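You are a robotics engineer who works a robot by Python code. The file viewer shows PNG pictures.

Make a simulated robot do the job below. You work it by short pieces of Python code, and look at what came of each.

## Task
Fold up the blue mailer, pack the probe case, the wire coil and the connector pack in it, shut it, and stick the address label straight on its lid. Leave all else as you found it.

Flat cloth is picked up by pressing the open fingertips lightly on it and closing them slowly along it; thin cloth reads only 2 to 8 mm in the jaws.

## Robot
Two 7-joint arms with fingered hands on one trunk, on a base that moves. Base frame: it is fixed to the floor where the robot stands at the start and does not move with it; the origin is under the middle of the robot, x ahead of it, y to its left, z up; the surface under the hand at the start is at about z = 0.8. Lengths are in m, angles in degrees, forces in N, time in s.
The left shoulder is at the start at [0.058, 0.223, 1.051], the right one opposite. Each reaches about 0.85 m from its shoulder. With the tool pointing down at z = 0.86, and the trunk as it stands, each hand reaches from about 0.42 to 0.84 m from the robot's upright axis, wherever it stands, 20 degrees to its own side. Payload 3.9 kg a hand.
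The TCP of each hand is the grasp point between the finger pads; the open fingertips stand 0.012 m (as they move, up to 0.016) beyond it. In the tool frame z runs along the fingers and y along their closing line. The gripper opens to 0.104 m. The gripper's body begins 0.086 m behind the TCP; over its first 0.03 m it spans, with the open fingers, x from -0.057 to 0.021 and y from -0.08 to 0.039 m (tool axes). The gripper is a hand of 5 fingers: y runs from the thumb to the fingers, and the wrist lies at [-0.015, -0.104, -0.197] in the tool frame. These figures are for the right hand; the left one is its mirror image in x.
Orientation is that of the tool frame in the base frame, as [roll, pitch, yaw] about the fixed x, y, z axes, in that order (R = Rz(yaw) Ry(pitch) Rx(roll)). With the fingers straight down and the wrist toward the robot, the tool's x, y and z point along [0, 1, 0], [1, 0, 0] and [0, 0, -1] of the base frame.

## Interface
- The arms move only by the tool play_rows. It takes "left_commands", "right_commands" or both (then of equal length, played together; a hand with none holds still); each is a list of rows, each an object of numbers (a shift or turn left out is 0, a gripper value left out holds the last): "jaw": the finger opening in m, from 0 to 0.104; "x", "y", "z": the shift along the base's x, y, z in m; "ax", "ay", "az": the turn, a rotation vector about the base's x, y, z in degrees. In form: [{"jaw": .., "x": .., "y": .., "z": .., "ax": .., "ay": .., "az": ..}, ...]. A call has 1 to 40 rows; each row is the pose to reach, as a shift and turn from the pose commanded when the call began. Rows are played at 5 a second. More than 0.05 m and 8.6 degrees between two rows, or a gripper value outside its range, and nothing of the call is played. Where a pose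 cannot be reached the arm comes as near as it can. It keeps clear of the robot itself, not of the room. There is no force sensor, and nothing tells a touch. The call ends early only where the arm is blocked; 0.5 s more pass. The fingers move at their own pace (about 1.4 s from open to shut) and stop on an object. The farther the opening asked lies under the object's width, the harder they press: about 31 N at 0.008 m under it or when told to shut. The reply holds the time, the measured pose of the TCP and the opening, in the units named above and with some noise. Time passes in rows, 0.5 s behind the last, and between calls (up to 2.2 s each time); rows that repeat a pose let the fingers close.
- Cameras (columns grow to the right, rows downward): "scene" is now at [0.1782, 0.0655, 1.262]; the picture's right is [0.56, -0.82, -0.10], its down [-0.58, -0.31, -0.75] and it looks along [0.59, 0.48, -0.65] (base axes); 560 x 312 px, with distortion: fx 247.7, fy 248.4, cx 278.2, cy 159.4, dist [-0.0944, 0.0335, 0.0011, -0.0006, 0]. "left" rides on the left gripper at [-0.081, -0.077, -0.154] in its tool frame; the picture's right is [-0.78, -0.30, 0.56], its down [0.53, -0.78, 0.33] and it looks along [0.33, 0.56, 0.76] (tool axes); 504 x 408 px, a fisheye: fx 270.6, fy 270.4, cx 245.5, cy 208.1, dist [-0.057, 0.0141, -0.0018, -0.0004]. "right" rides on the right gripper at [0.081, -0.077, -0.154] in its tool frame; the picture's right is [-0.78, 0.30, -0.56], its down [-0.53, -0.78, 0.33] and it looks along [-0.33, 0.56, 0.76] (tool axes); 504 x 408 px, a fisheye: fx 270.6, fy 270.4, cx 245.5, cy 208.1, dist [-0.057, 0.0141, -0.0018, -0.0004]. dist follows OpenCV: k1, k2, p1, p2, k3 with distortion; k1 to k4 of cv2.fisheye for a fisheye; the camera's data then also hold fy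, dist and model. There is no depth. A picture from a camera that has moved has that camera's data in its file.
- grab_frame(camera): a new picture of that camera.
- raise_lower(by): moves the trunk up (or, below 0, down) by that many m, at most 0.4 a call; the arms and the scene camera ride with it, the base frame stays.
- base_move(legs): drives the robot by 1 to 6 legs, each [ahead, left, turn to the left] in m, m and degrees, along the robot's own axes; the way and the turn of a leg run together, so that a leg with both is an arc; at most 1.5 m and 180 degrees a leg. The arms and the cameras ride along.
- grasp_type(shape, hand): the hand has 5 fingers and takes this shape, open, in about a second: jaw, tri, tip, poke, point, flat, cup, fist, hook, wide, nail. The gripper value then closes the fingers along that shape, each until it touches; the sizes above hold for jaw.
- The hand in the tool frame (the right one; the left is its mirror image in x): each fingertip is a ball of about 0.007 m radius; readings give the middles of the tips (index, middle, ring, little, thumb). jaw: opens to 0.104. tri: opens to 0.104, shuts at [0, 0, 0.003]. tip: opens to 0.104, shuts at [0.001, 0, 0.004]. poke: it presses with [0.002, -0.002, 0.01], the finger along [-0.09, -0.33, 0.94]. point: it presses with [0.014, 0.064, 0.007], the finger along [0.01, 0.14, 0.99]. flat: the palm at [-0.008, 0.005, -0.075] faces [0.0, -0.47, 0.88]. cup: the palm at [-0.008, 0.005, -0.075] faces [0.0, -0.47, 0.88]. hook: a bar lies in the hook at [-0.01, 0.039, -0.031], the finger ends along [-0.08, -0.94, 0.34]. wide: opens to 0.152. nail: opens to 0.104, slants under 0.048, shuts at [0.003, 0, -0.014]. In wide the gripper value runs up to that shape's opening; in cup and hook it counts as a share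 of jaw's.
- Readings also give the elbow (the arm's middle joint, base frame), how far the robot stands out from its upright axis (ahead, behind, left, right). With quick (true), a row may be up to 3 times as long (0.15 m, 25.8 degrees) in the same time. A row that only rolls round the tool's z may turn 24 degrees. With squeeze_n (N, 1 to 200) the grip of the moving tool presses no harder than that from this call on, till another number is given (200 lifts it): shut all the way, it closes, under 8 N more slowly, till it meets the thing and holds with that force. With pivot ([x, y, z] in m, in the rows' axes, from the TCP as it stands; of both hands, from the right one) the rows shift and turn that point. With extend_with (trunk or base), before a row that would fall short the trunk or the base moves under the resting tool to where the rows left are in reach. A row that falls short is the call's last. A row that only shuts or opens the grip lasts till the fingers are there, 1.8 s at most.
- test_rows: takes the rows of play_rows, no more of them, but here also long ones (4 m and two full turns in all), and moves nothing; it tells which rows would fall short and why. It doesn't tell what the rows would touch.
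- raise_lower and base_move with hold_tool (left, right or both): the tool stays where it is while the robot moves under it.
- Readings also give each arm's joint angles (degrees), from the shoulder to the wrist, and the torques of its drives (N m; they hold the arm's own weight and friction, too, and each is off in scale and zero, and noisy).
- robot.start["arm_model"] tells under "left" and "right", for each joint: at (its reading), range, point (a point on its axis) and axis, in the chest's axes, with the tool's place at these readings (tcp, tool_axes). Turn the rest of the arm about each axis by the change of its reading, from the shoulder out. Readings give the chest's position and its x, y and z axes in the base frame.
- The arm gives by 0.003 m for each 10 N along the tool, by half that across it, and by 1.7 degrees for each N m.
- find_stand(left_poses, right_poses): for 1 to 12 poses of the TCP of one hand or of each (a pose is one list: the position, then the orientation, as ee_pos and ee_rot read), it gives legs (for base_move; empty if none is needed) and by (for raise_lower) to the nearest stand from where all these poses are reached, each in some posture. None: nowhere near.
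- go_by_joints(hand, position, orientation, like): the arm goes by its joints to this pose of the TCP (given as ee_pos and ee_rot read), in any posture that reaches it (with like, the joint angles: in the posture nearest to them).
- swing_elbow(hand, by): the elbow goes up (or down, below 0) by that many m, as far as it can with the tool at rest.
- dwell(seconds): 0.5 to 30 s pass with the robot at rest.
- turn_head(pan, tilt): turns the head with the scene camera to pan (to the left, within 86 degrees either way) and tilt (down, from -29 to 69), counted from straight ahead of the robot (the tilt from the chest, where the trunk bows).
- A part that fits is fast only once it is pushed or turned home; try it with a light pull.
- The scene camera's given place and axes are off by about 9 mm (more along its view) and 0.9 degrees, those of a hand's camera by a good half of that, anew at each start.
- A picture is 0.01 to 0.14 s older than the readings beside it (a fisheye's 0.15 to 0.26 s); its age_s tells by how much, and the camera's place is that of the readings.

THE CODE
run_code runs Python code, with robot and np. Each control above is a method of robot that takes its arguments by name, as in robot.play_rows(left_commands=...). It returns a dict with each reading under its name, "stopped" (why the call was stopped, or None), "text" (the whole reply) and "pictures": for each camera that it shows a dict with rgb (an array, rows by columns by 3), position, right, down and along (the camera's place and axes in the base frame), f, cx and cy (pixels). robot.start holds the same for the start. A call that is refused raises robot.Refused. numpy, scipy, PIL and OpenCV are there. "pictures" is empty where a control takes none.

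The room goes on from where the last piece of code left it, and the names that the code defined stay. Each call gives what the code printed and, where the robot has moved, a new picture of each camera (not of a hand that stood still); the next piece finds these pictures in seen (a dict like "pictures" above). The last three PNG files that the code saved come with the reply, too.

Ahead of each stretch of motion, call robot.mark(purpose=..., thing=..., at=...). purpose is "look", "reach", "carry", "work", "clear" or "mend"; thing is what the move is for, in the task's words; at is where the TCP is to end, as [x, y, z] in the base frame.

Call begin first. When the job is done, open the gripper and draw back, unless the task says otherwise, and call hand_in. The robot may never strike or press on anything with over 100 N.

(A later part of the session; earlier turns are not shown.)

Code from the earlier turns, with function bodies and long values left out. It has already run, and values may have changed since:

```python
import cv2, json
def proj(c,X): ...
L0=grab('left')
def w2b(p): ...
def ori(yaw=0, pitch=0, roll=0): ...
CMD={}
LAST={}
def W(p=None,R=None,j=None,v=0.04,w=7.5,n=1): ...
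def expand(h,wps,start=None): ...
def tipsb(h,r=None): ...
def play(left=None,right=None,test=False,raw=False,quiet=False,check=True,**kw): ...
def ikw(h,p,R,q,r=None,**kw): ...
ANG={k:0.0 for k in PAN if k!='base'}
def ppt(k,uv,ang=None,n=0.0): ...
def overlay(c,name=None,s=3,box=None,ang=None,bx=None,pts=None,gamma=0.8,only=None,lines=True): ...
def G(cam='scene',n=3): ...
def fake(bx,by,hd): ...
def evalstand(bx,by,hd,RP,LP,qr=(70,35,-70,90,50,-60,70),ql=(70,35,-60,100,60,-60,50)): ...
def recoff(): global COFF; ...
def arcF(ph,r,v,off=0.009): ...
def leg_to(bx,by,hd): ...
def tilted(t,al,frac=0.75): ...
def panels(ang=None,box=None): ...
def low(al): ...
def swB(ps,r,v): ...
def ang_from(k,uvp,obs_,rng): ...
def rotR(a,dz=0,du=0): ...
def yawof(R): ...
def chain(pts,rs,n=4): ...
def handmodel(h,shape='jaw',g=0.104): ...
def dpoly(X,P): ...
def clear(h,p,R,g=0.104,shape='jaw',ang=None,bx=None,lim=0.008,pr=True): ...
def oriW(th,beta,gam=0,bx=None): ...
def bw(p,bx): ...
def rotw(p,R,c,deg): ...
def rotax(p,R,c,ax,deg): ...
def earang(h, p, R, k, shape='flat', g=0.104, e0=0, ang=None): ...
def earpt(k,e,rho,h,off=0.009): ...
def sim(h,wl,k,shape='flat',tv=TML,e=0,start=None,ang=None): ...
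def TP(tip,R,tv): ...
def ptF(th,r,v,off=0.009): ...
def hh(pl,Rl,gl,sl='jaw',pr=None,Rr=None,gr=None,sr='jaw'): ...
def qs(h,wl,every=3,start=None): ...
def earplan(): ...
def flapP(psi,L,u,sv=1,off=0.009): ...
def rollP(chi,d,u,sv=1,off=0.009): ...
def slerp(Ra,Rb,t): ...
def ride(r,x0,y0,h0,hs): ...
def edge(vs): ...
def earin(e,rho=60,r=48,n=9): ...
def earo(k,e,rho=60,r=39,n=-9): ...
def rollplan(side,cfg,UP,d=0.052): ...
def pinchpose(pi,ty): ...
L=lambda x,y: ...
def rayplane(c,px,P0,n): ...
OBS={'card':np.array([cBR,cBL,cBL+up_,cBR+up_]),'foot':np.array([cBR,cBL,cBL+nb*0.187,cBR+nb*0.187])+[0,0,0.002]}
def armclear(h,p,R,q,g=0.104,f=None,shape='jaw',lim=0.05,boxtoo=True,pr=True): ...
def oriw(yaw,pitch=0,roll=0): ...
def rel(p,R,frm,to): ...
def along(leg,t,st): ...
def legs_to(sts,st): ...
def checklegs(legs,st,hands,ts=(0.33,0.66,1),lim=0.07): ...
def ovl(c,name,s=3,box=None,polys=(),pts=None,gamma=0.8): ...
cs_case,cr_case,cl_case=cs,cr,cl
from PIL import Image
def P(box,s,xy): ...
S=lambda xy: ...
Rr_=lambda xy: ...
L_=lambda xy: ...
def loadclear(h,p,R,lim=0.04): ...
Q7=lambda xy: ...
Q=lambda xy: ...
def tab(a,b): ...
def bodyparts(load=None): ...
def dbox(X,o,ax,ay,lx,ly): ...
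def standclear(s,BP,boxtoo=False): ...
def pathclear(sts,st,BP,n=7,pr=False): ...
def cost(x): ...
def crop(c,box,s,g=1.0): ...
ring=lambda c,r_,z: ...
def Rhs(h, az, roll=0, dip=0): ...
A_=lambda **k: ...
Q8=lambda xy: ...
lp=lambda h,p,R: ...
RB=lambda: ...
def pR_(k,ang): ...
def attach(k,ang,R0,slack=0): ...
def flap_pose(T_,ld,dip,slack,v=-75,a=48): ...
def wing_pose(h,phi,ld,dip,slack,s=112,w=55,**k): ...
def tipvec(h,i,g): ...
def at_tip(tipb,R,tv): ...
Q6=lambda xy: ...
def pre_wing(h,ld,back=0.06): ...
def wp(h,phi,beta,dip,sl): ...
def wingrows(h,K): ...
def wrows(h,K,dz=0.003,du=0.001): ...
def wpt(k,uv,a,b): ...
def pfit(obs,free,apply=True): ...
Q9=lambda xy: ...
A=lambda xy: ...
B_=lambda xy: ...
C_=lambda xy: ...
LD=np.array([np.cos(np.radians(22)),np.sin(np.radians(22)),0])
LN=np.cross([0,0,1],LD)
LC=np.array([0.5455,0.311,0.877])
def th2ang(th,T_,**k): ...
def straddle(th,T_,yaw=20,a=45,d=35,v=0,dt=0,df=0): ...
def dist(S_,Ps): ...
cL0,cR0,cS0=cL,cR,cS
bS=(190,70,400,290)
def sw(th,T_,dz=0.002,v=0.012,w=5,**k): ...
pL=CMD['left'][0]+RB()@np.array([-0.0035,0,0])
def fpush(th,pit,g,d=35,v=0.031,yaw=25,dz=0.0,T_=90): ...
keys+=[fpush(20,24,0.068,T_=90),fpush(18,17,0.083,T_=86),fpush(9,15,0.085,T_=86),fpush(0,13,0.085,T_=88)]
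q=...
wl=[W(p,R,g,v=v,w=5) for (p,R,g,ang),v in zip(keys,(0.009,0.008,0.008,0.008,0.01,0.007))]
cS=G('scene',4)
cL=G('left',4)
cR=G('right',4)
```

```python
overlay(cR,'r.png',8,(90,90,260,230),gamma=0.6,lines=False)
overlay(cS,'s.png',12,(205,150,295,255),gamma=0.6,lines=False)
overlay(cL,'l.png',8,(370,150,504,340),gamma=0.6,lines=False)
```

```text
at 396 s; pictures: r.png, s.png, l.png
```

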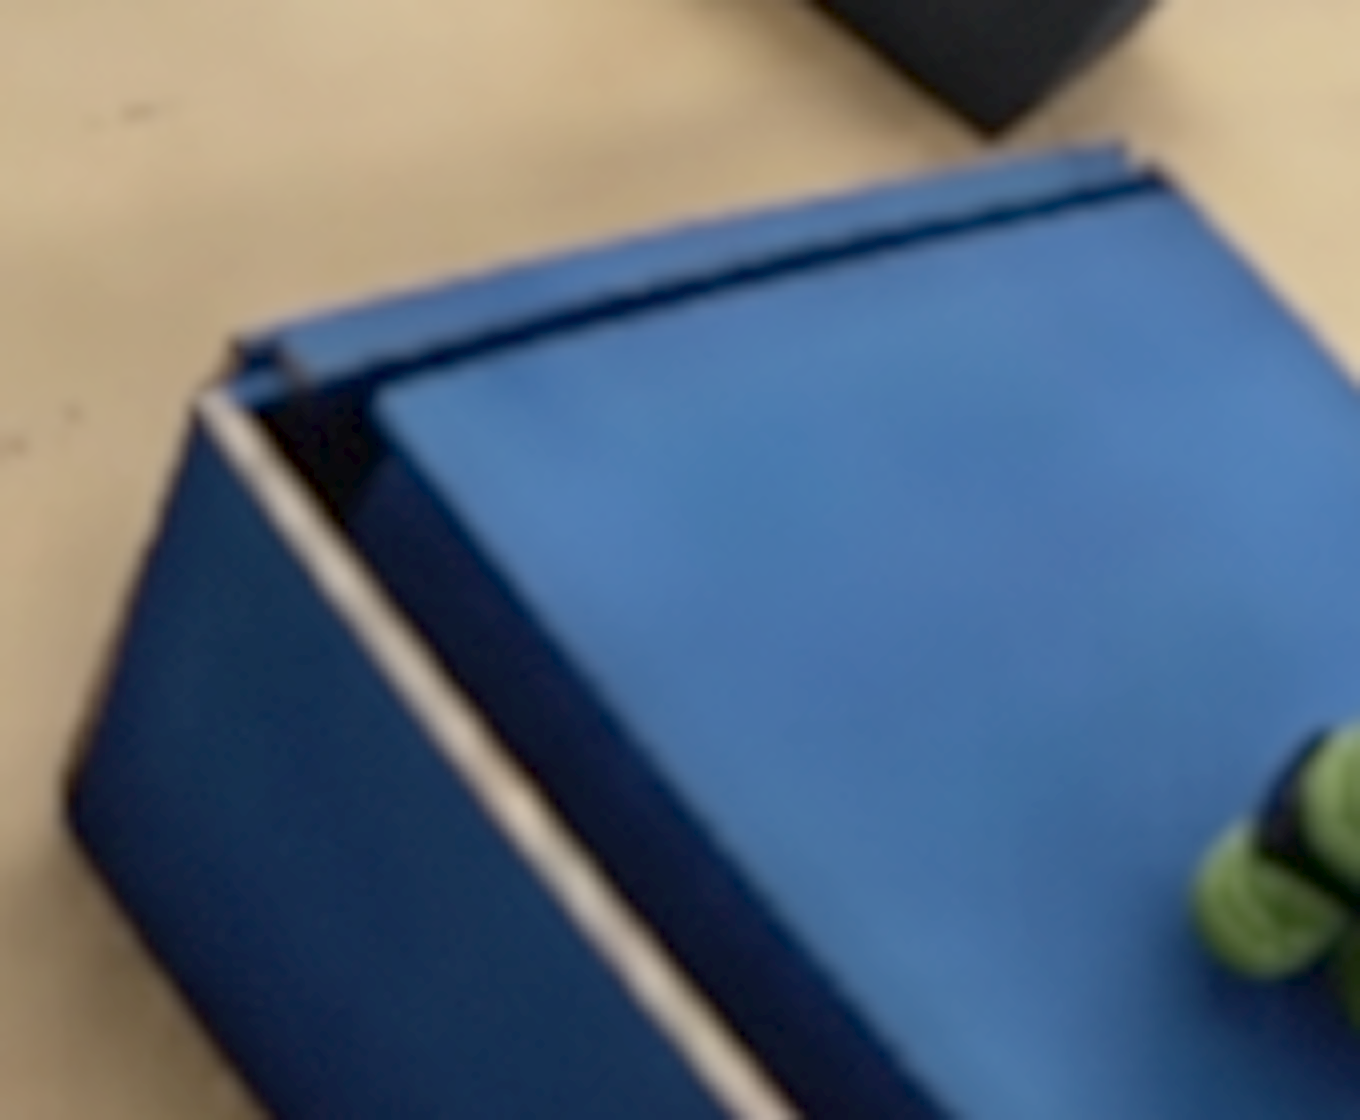

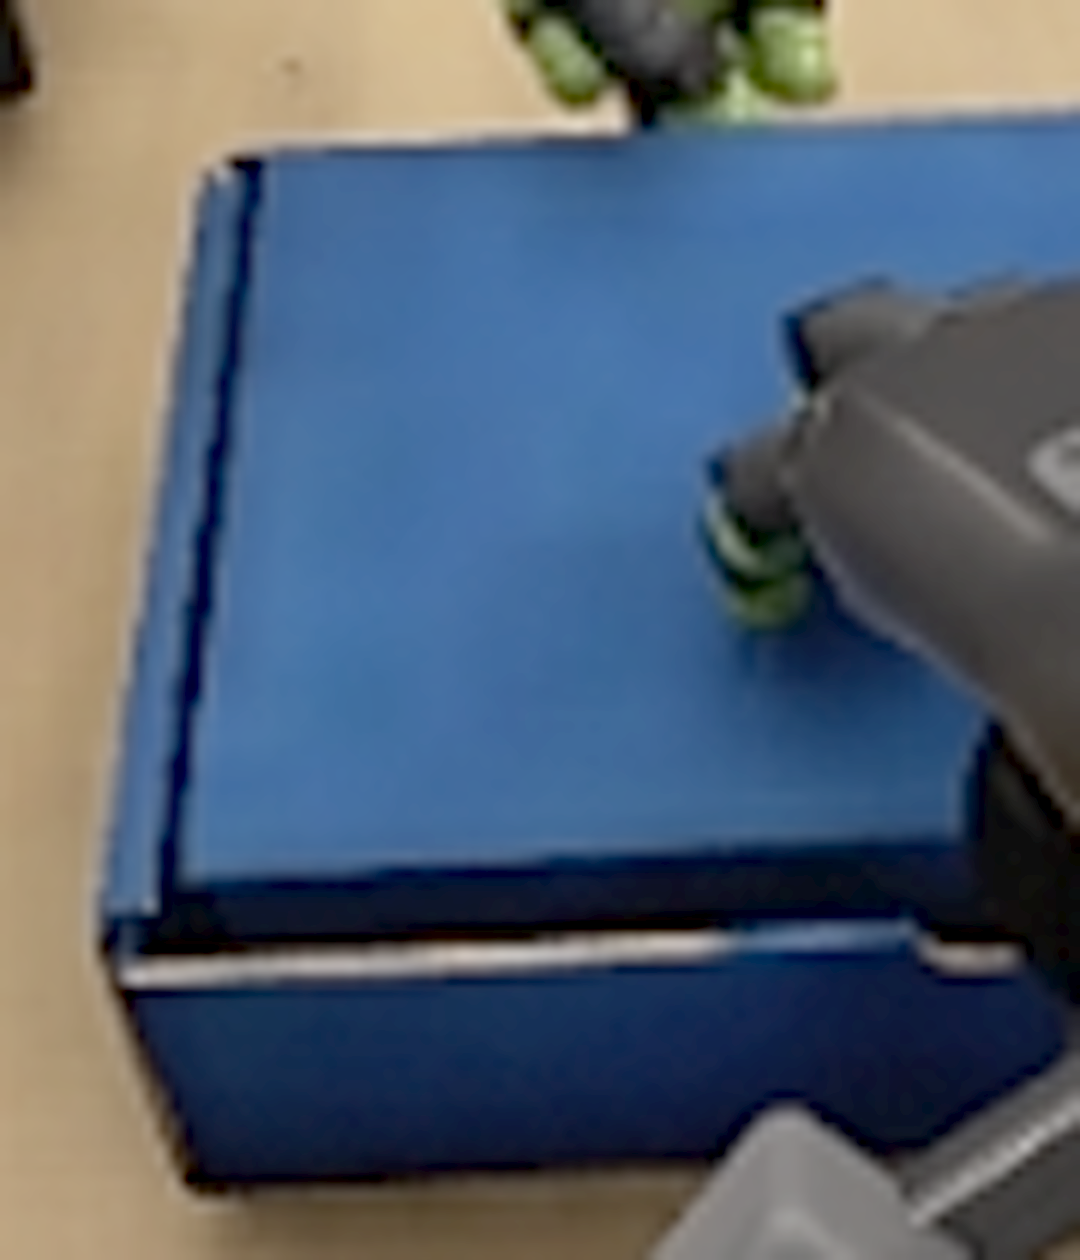

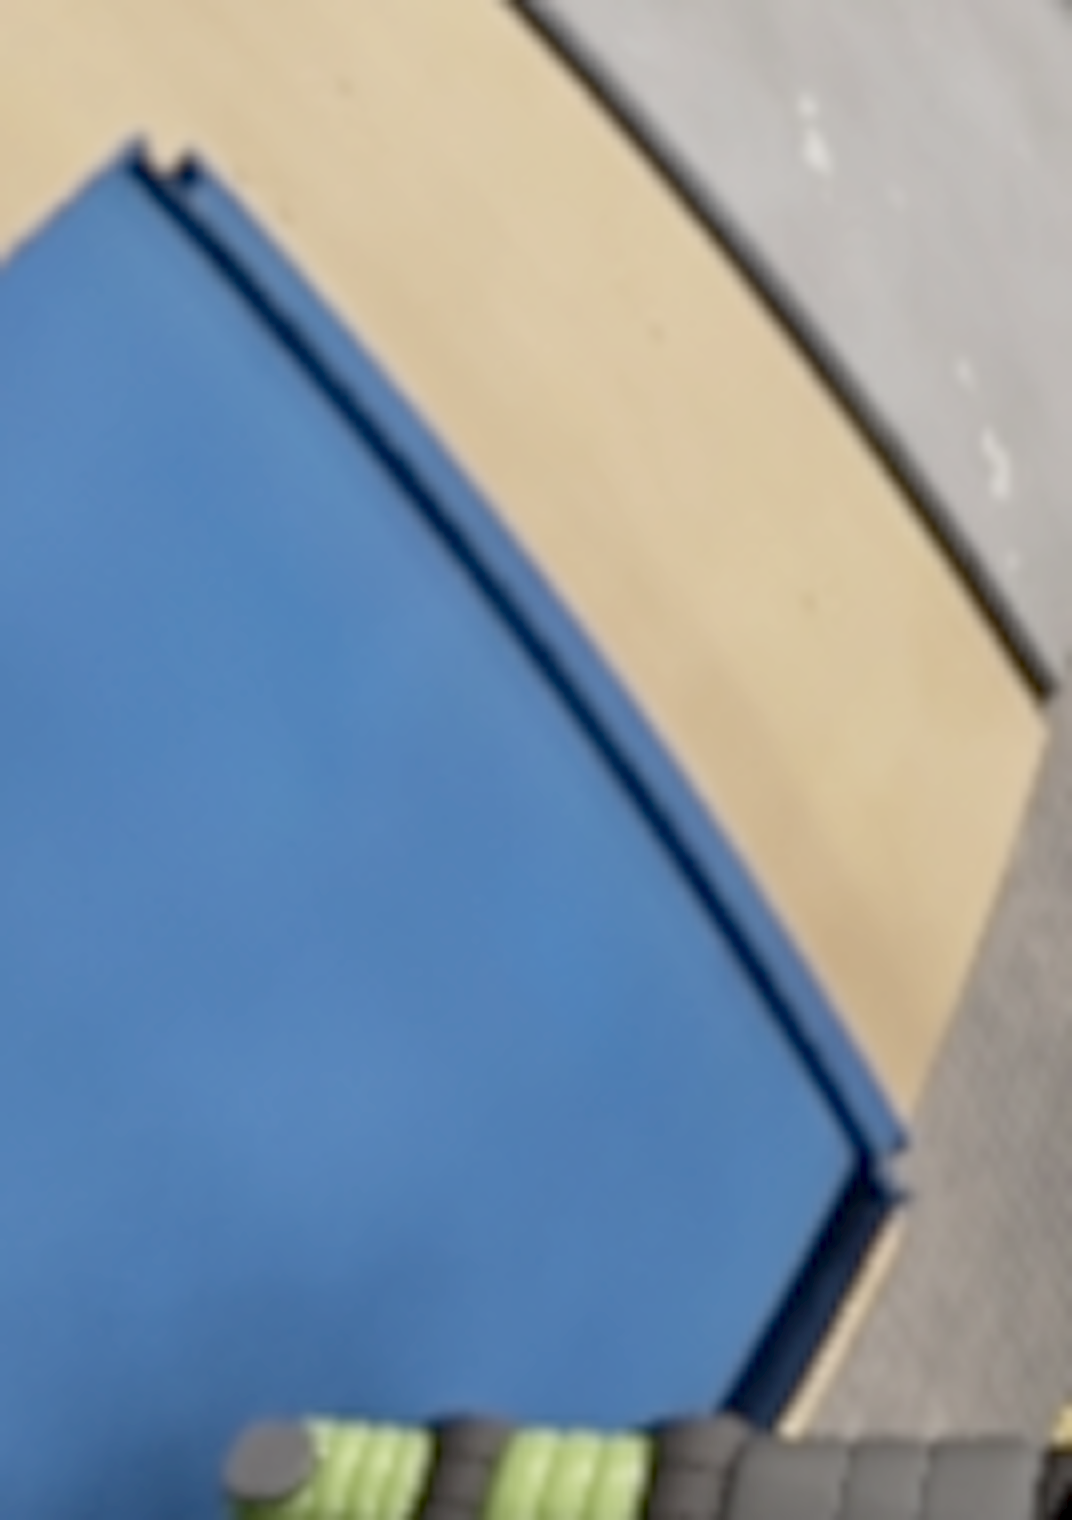

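```python
p0=CMD['right'][0].copy()
robot.mark(purpose='work',thing='blue mailer lid (press home)',at=[float(x) for x in p0+[0,0,-0.003]])
r=play(right=[W(p0+[0,0,-0.003]),W(p0+[0,0,-0.003]),W(p0+[0,0,0.003]),W(p0+[0,0,0.022],v=0.01)])
cS=G('scene',4); cL=G('left',4); cR=G('right',4)
overlay(cS,'s.png',6,bS,gamma=0.6,lines=False); overlay(cL,'l.png',2.5,None,gamma=0.6,lines=False); overlay(cR,'r.png',2.5,None,gamma=0.6,lines=False)
print(tipsb('right')[:2])
```

```text
rows 5 t 398.4
right box [-75.6   2.  100.9] err mm [-0.7 -2.9  0.2] deg [ 0.2 -0.6 -0.2] w 0.0837 q [91.6, 31.9, -76.5, 132.7, 41.7, -83.9, 69.2] tq [12.66, -0.27, 4.92, 0.21, -0.89, 0.58, 0.17]
[[-0.0341  0.0278  0.1083]
 [-0.0267  0.0129  0.1089]]
at 398 s; pictures: scene, right, s.png, l.png, r.png
```

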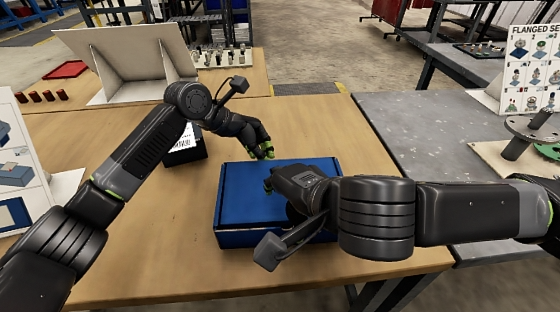

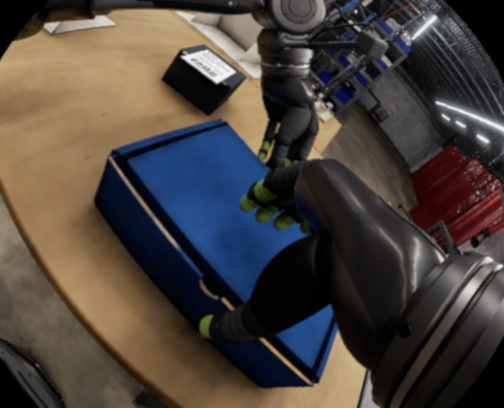

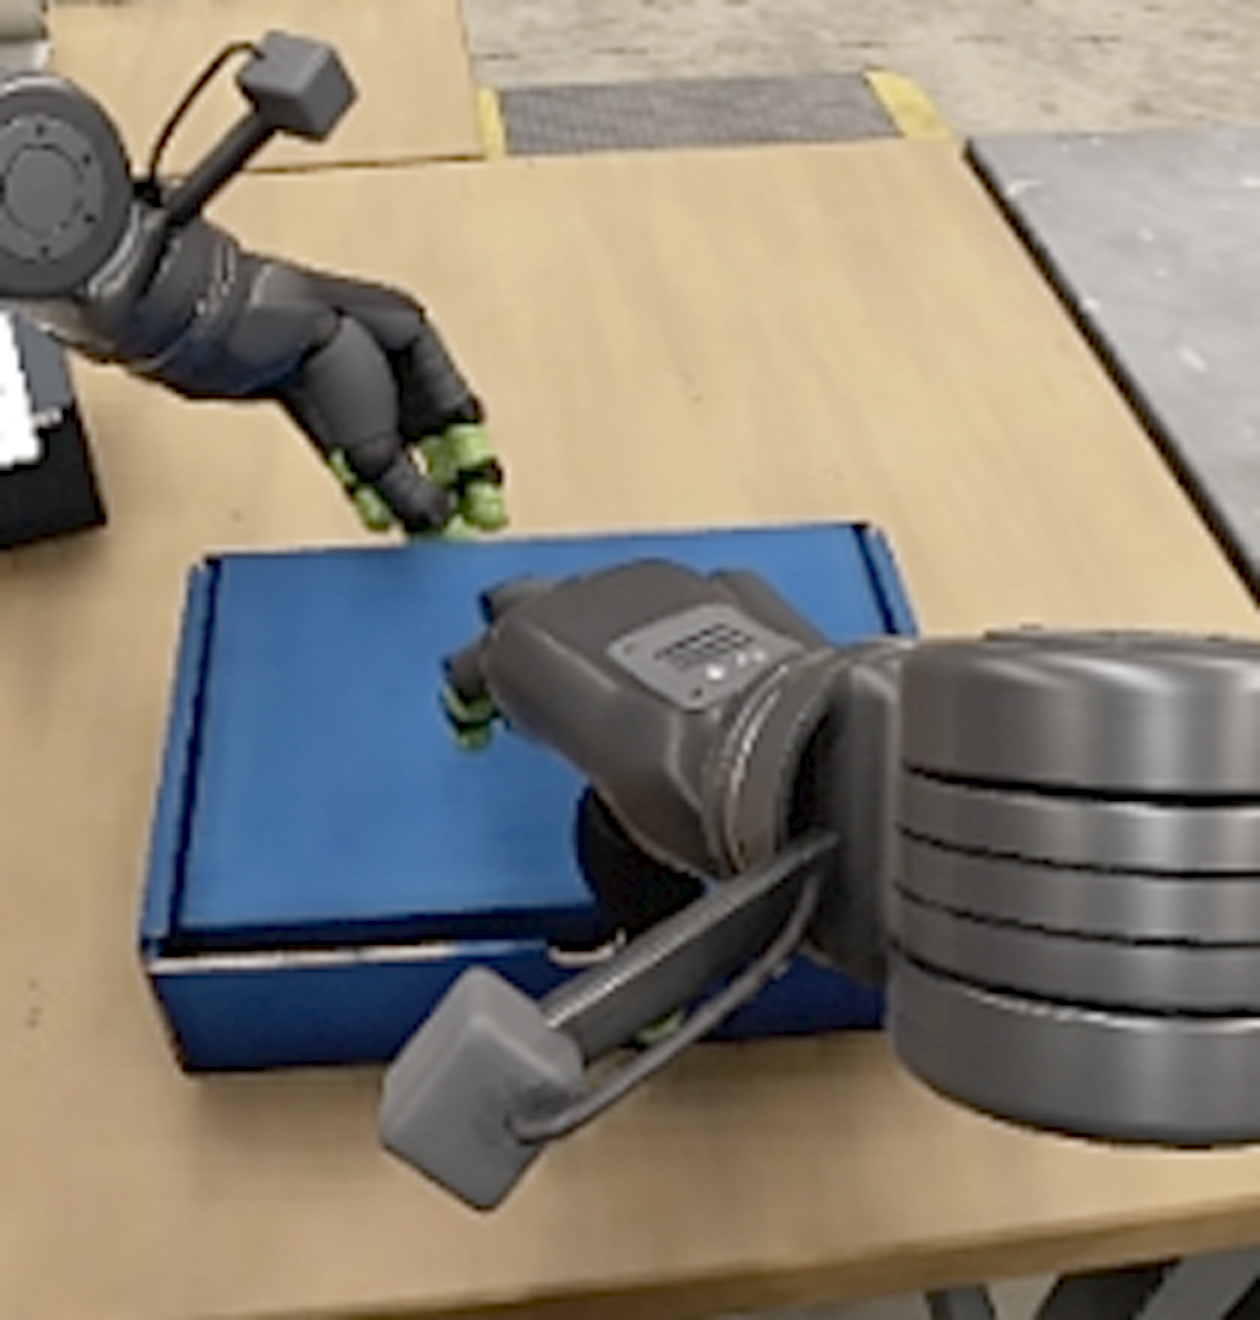

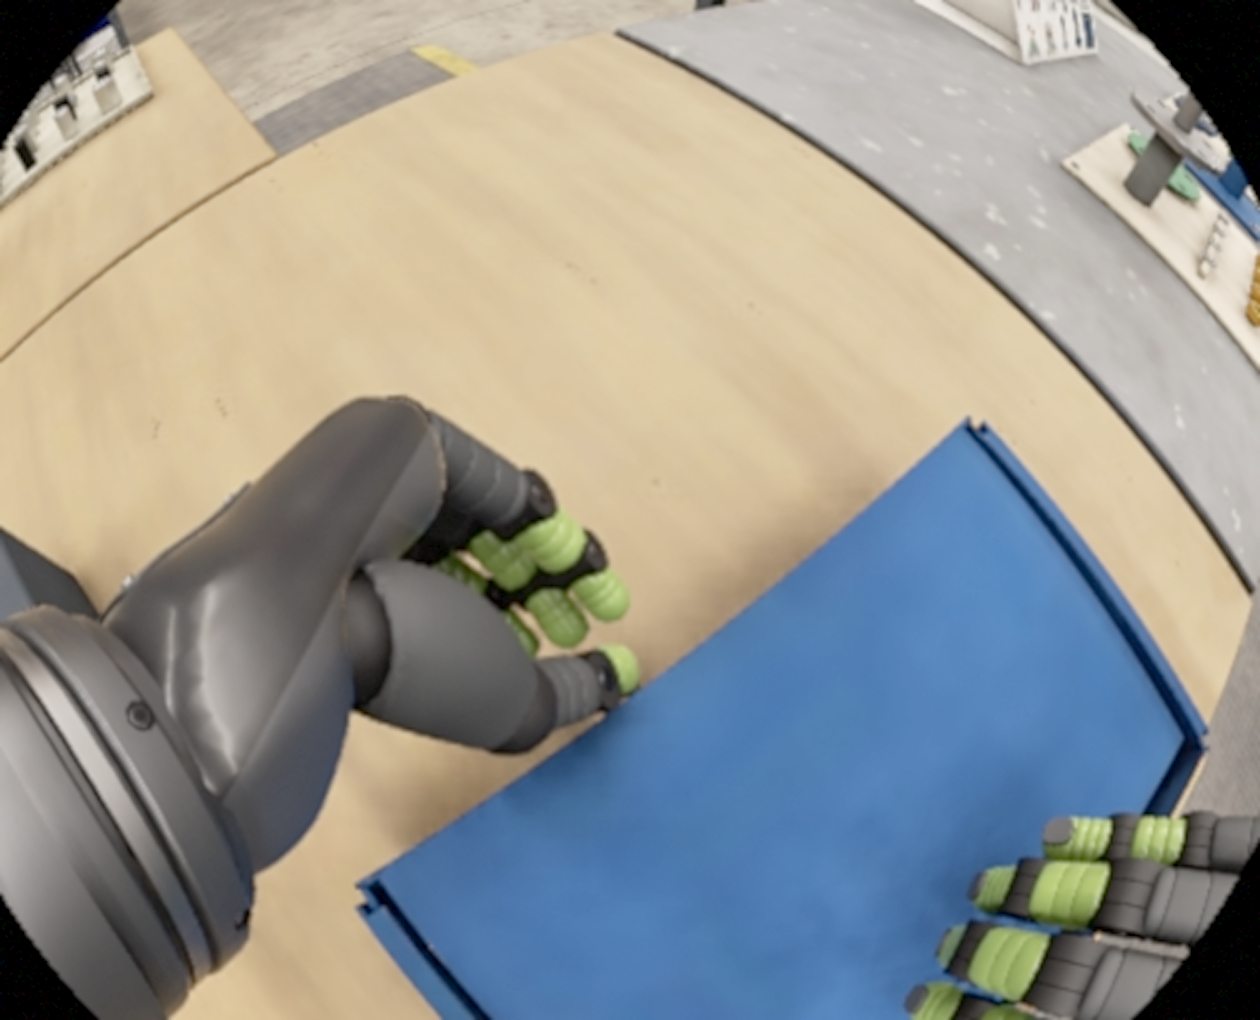

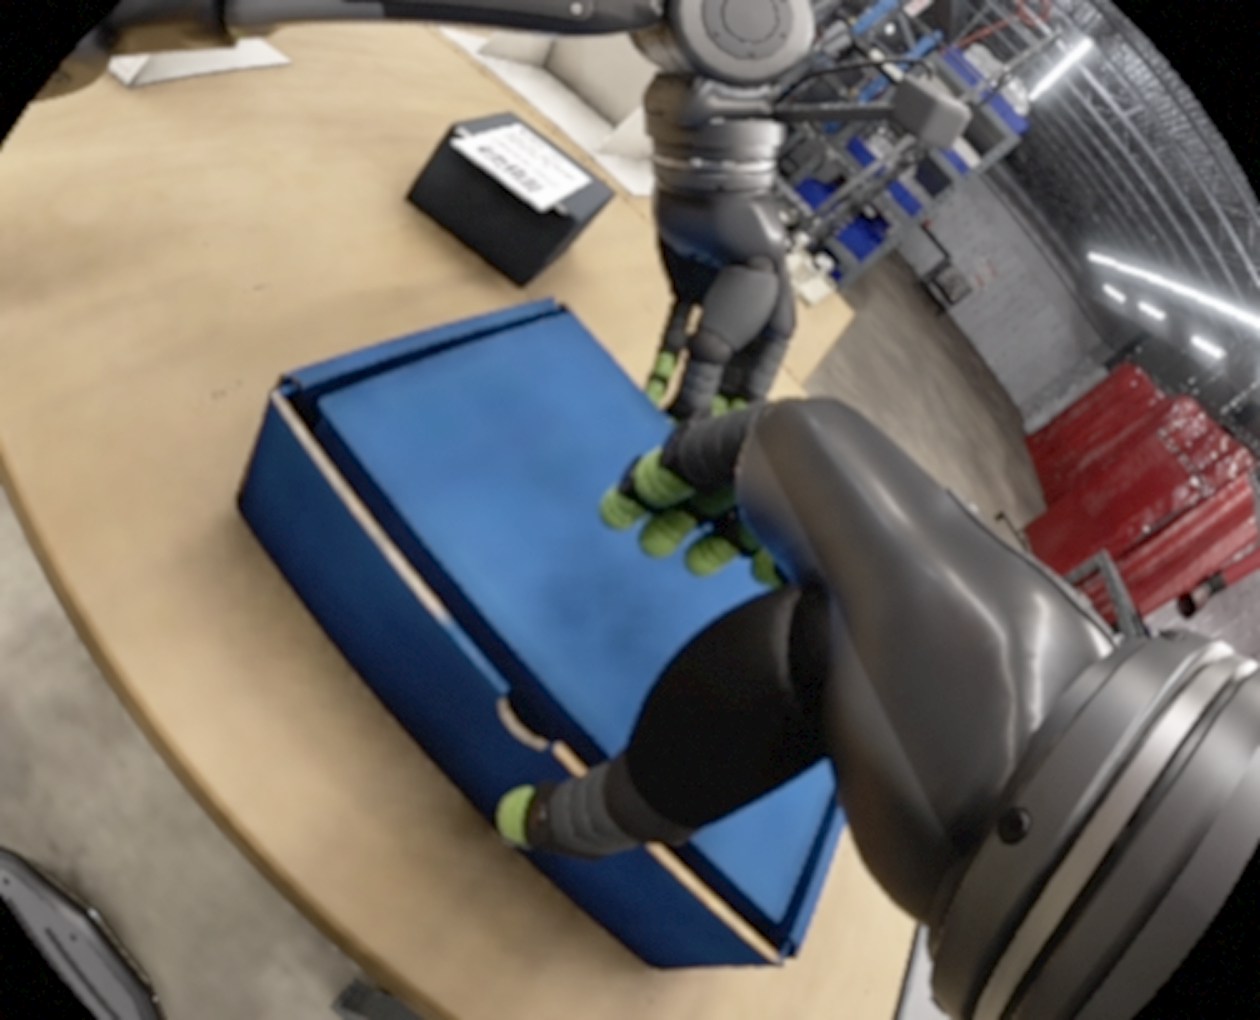

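```python
A0=np.array([0.376,0.558,0.8]); B0=np.array([0.244,0.957,0.8])
cams={k:v for k,v in globals().items() if isinstance(v,dict) and 'rgb' in v and 'position' in v}
sc=[]
Xc=A0*0.7+B0*0.3+[0,0,0.045]
for k,c in cams.items():
    try:
        uv=np.ravel(proj(c,Xc[None]))[:2]; H,W_=c['rgb'].shape[:2]
        if 20<uv[0]<W_-20 and 20<uv[1]<H-20: sc.append((round(float(np.linalg.norm(Xc-c['position'])),3),k,uv.round().tolist(),c['position'].round(2).tolist()))
    except Exception as e: pass
print(sorted(sc)[:15]); print(OBS.keys()); print({k:OBS[k].round(3).tolist() for k in OBS})
```

```text
[(0.375, 'cr_case', [97.0, 121.0], [0.32, 0.39, 1.08]), (0.475, 'L0', [206.0, 357.0], [0.29, 0.36, 1.19]), (0.487, 'cs_case', [213.0, 234.0], [0.08, 0.7, 1.26]), (0.489, 'cs_h', [213.0, 234.0], [0.08, 0.7, 1.26]), (0.501, 'cl_case', [457.0, 61.0], [0.13, 1.08, 1.06]), (0.583, 'cl', [115.0, 21.0], [0.19, 0.16, 1.06]), (0.603, 'cl_lab', [74.0, 41.0], [0.29, 0.14, 1.12]), (0.747, 'S1', [248.0, 184.0], [0.15, 0.1, 1.28]), (0.752, 'cs2', [206.0, 164.0], [-0.04, 0.19, 1.27]), (0.781, 'c1', [223.0, 153.0], [-0.11, 0.2, 1.27]), (0.823, 'cs', [21.0, 191.0], [-0.01, 0.06, 1.26]), (0.857, 'c2', [67.0, 200.0], [0.45, -0.16, 1.0]), (0.886, 'cr1', [114.0, 200.0], [0.37, -0.2, 0.96])]
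dict_keys(['card', 'foot', 'gus0', 'gus1', 'dispT', 'disp0', 'disp1', 'disp2', 'disp3', 'label'])
{'card': [[0.376, 0.558, 0.8], [0.244, 0.957, 0.8], [0.398, 1.008, 1.058], [0.53, 0.609, 1.058]], 'foot': [[0.376, 0.558, 0.802], [0.244, 0.957, 0.802], [0.422, 1.016, 0.802], [0.554, 0.617, 0.802]], 'gus0': [[0.349, 0.639, 0.8], [0.527, 0.697, 0.8], [0.465, 0.677, 0.994]], 'gus1': [[0.271, 0.876, 0.8], [0.448, 0.935, 0.8], [0.386, 0.914, 0.994]], 'dispT': [[0.553, 0.374, 0.885], [0.595, 0.27, 0.885], [0.724, 0.325, 0.885], [0.682, 0.429, 0.885]], 'disp0': [[0.553, 0.374, 0.8], [0.595, 0.27, 0.8], [0.595, 0.27, 0.885], [0.553, 0.374, 0.885]], 'disp1': [[0.595, 0.27, 0.8], [0.724, 0.325, 0.8], [0.724, 0.325, 0.885], [0.595, 0.27, 0.885]], 'disp2': [[0.724, 0.325, 0.8], [0.682, 0.429, 0.8], [0.682, 0.429, 0.885], [0.724, 0.325, 0.885]], 'disp3': [[0.682, 0.429, 0.8], [0.553, 0.374, 0.8], [0.553, 0.374, 0.885], [0.682, 0.429, 0.885]], 'label': [[0.531, 0.347, 0.877], [0.56, 0.275, 0.877], [0.667, 0.319, 0.877], [0.639, 0.39, 0.877]]}
at 398 s; pictures: none, as the robot has not moved
```

```python
def rect(c,O,ex,ey,w,h,res):
    xs=np.arange(0,w,res); ys=np.arange(0,h,res)[::-1]
    X=O+xs[None,:,None]*ex+ys[:,None,None]*ey
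    uv=np.array(proj(c,X.reshape(-1,3)))[:,:2].reshape(len(ys),len(xs),2).astype(np.float32)
    return cv2.remap(c['rgb'],uv[...,0],uv[...,1],cv2.INTER_CUBIC)
Cd=OBS['card']; ex=(Cd[0]-Cd[1]); wc=np.linalg.norm(ex); ex/=wc; ey=Cd[3]-Cd[0]; hc=np.linalg.norm(ey); ey/=hc
Image.fromarray(rect(cs_case,Cd[1]-0.01*ex-0.01*ey,ex,ey,wc+0.02,hc+0.02,0.0003)).save('a.png')
Image.fromarray(rect(cr_case,Cd[1]-0.01*ex-0.01*ey,ex,ey,wc+0.02,hc+0.02,0.0003)).save('b.png')
Image.fromarray(rect(L0,Cd[1]-0.01*ex-0.01*ey,ex,ey,wc+0.02,hc+0.02,0.0003)).save('c.png')
```

```text
at 398 s; pictures: a.png, b.png, c.png
```

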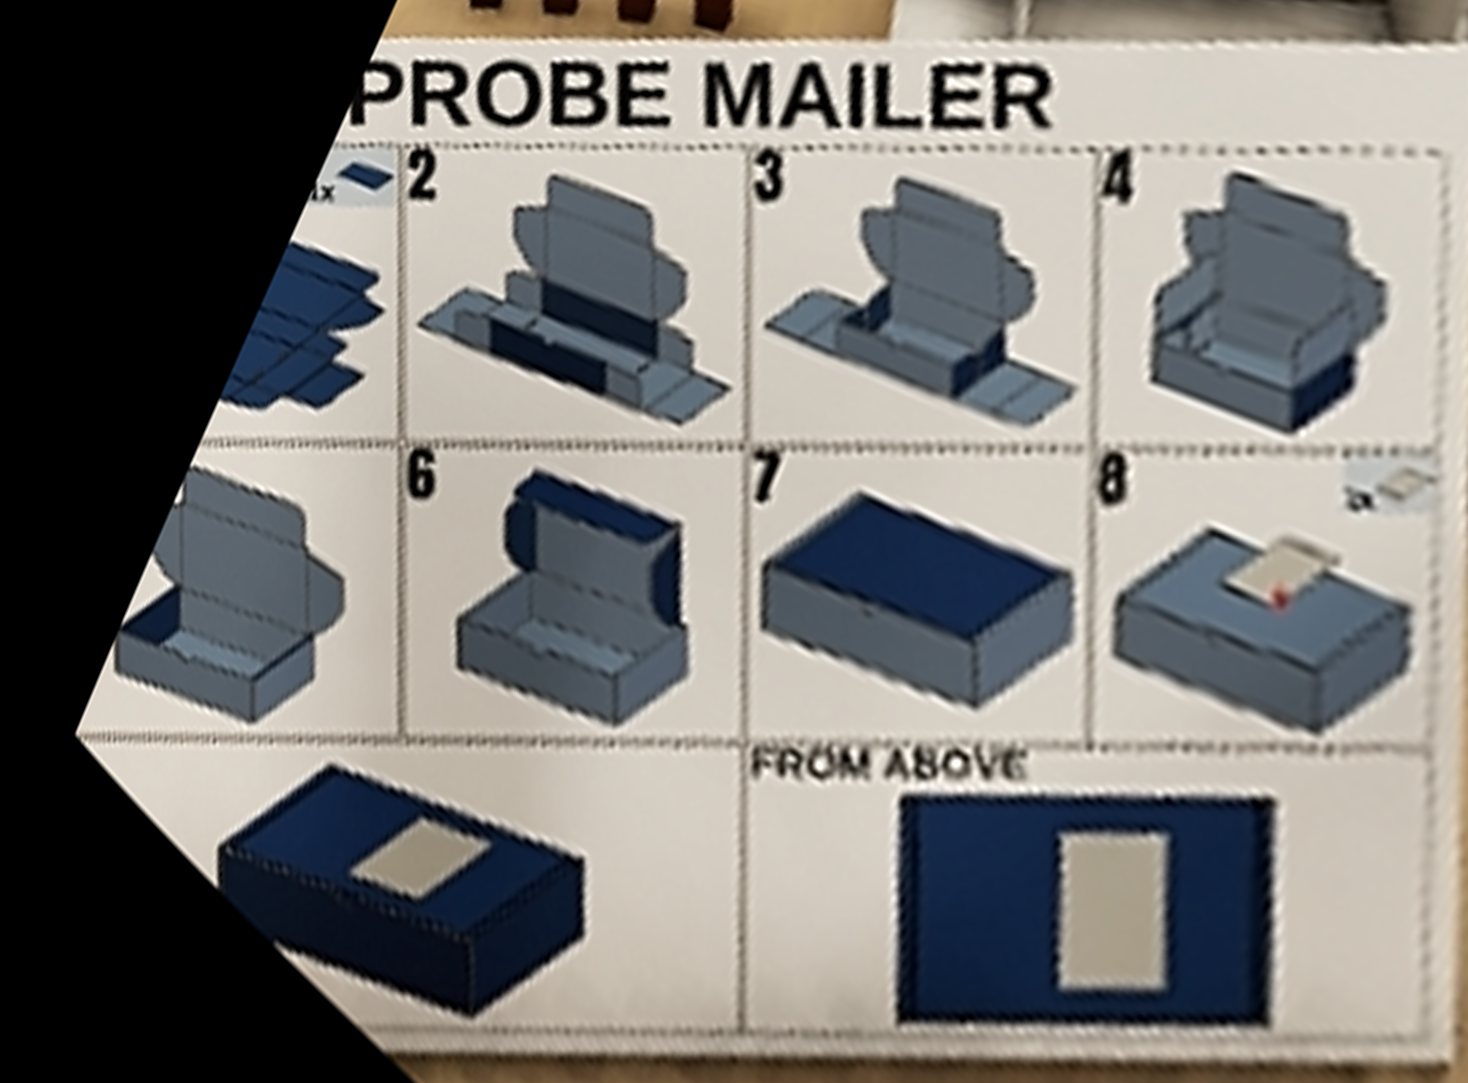

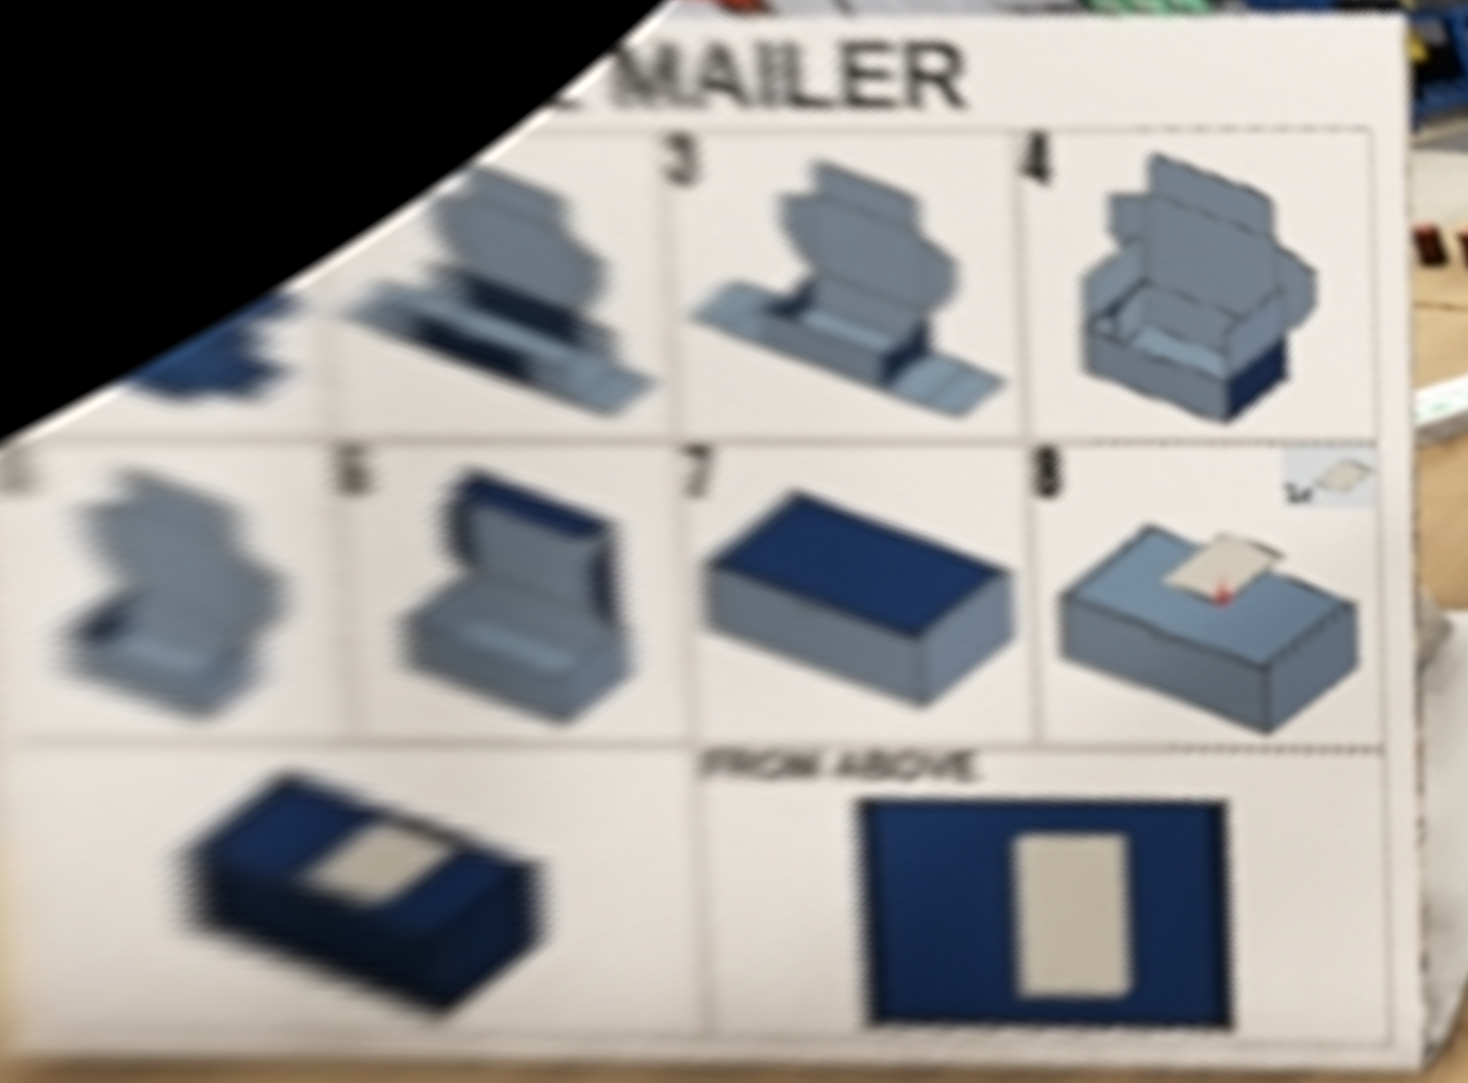

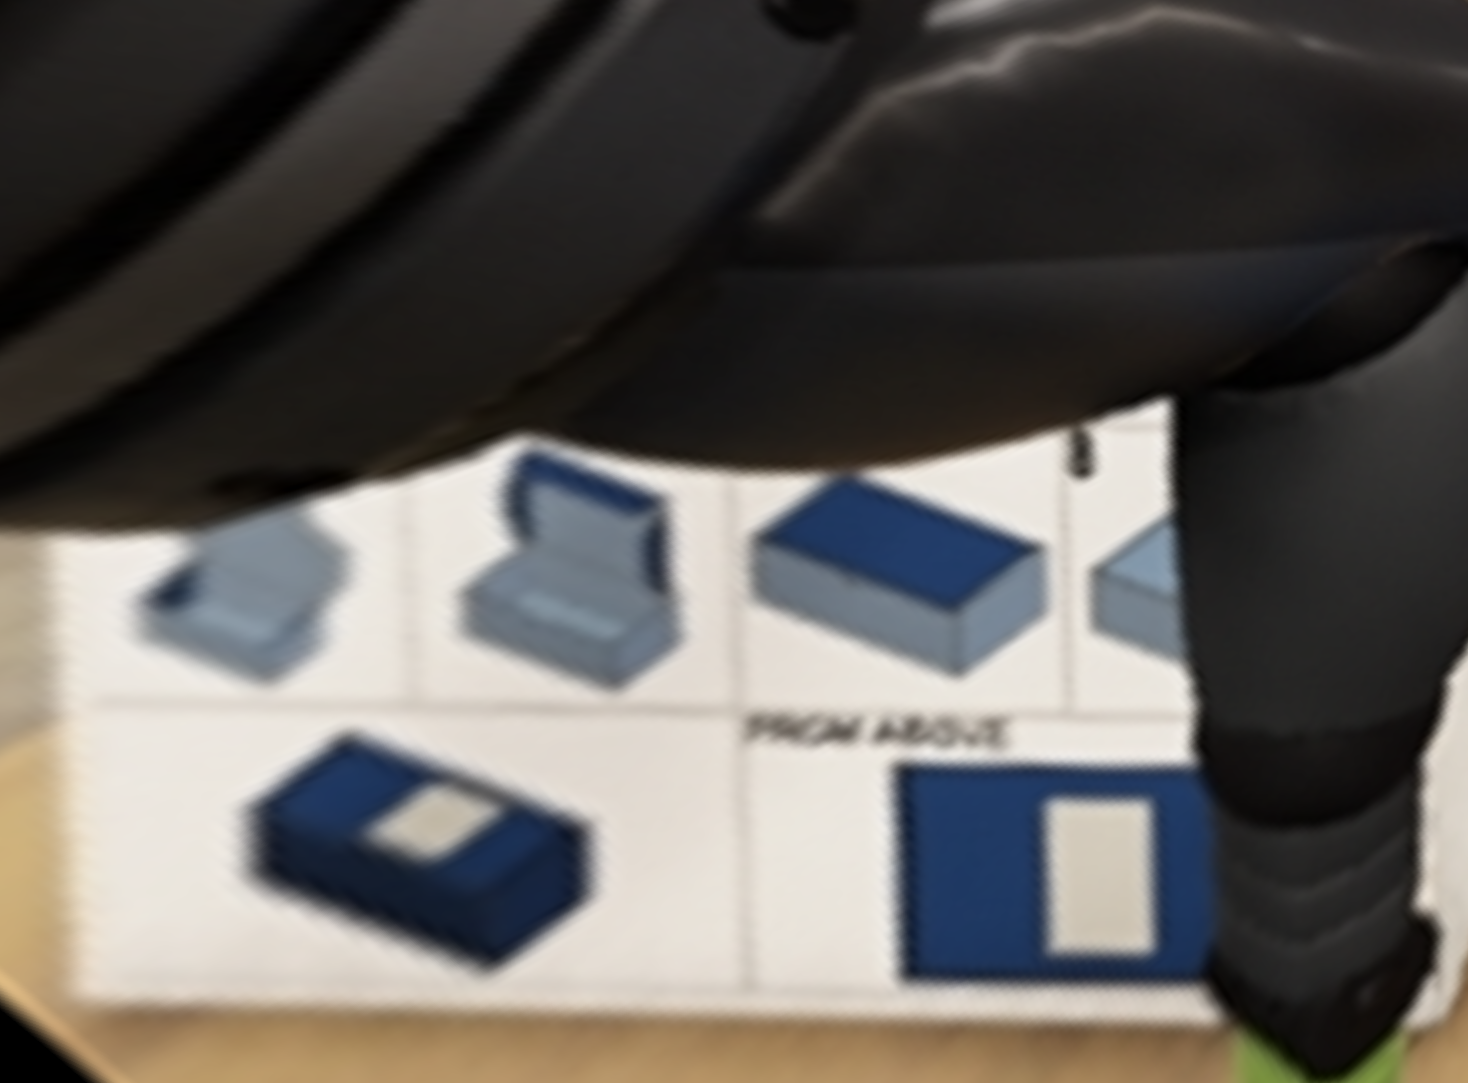

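```python
print(LC,LD,LN)
ovl(cR,'r.png',12,(150,30,260,125),[OBS['label']])
ovl(cS,'s.png',14,(145,110,225,180),[OBS['label']])
ovl(cS0,'s0.png',14,(155,90,235,160),[OBS['label']])
```

```text
[0.5455 0.311  0.877 ] [0.9272 0.3746 0.    ] [-0.3746  0.9272  0.    ]
at 398 s; pictures: r.png, s.png, s0.png
```

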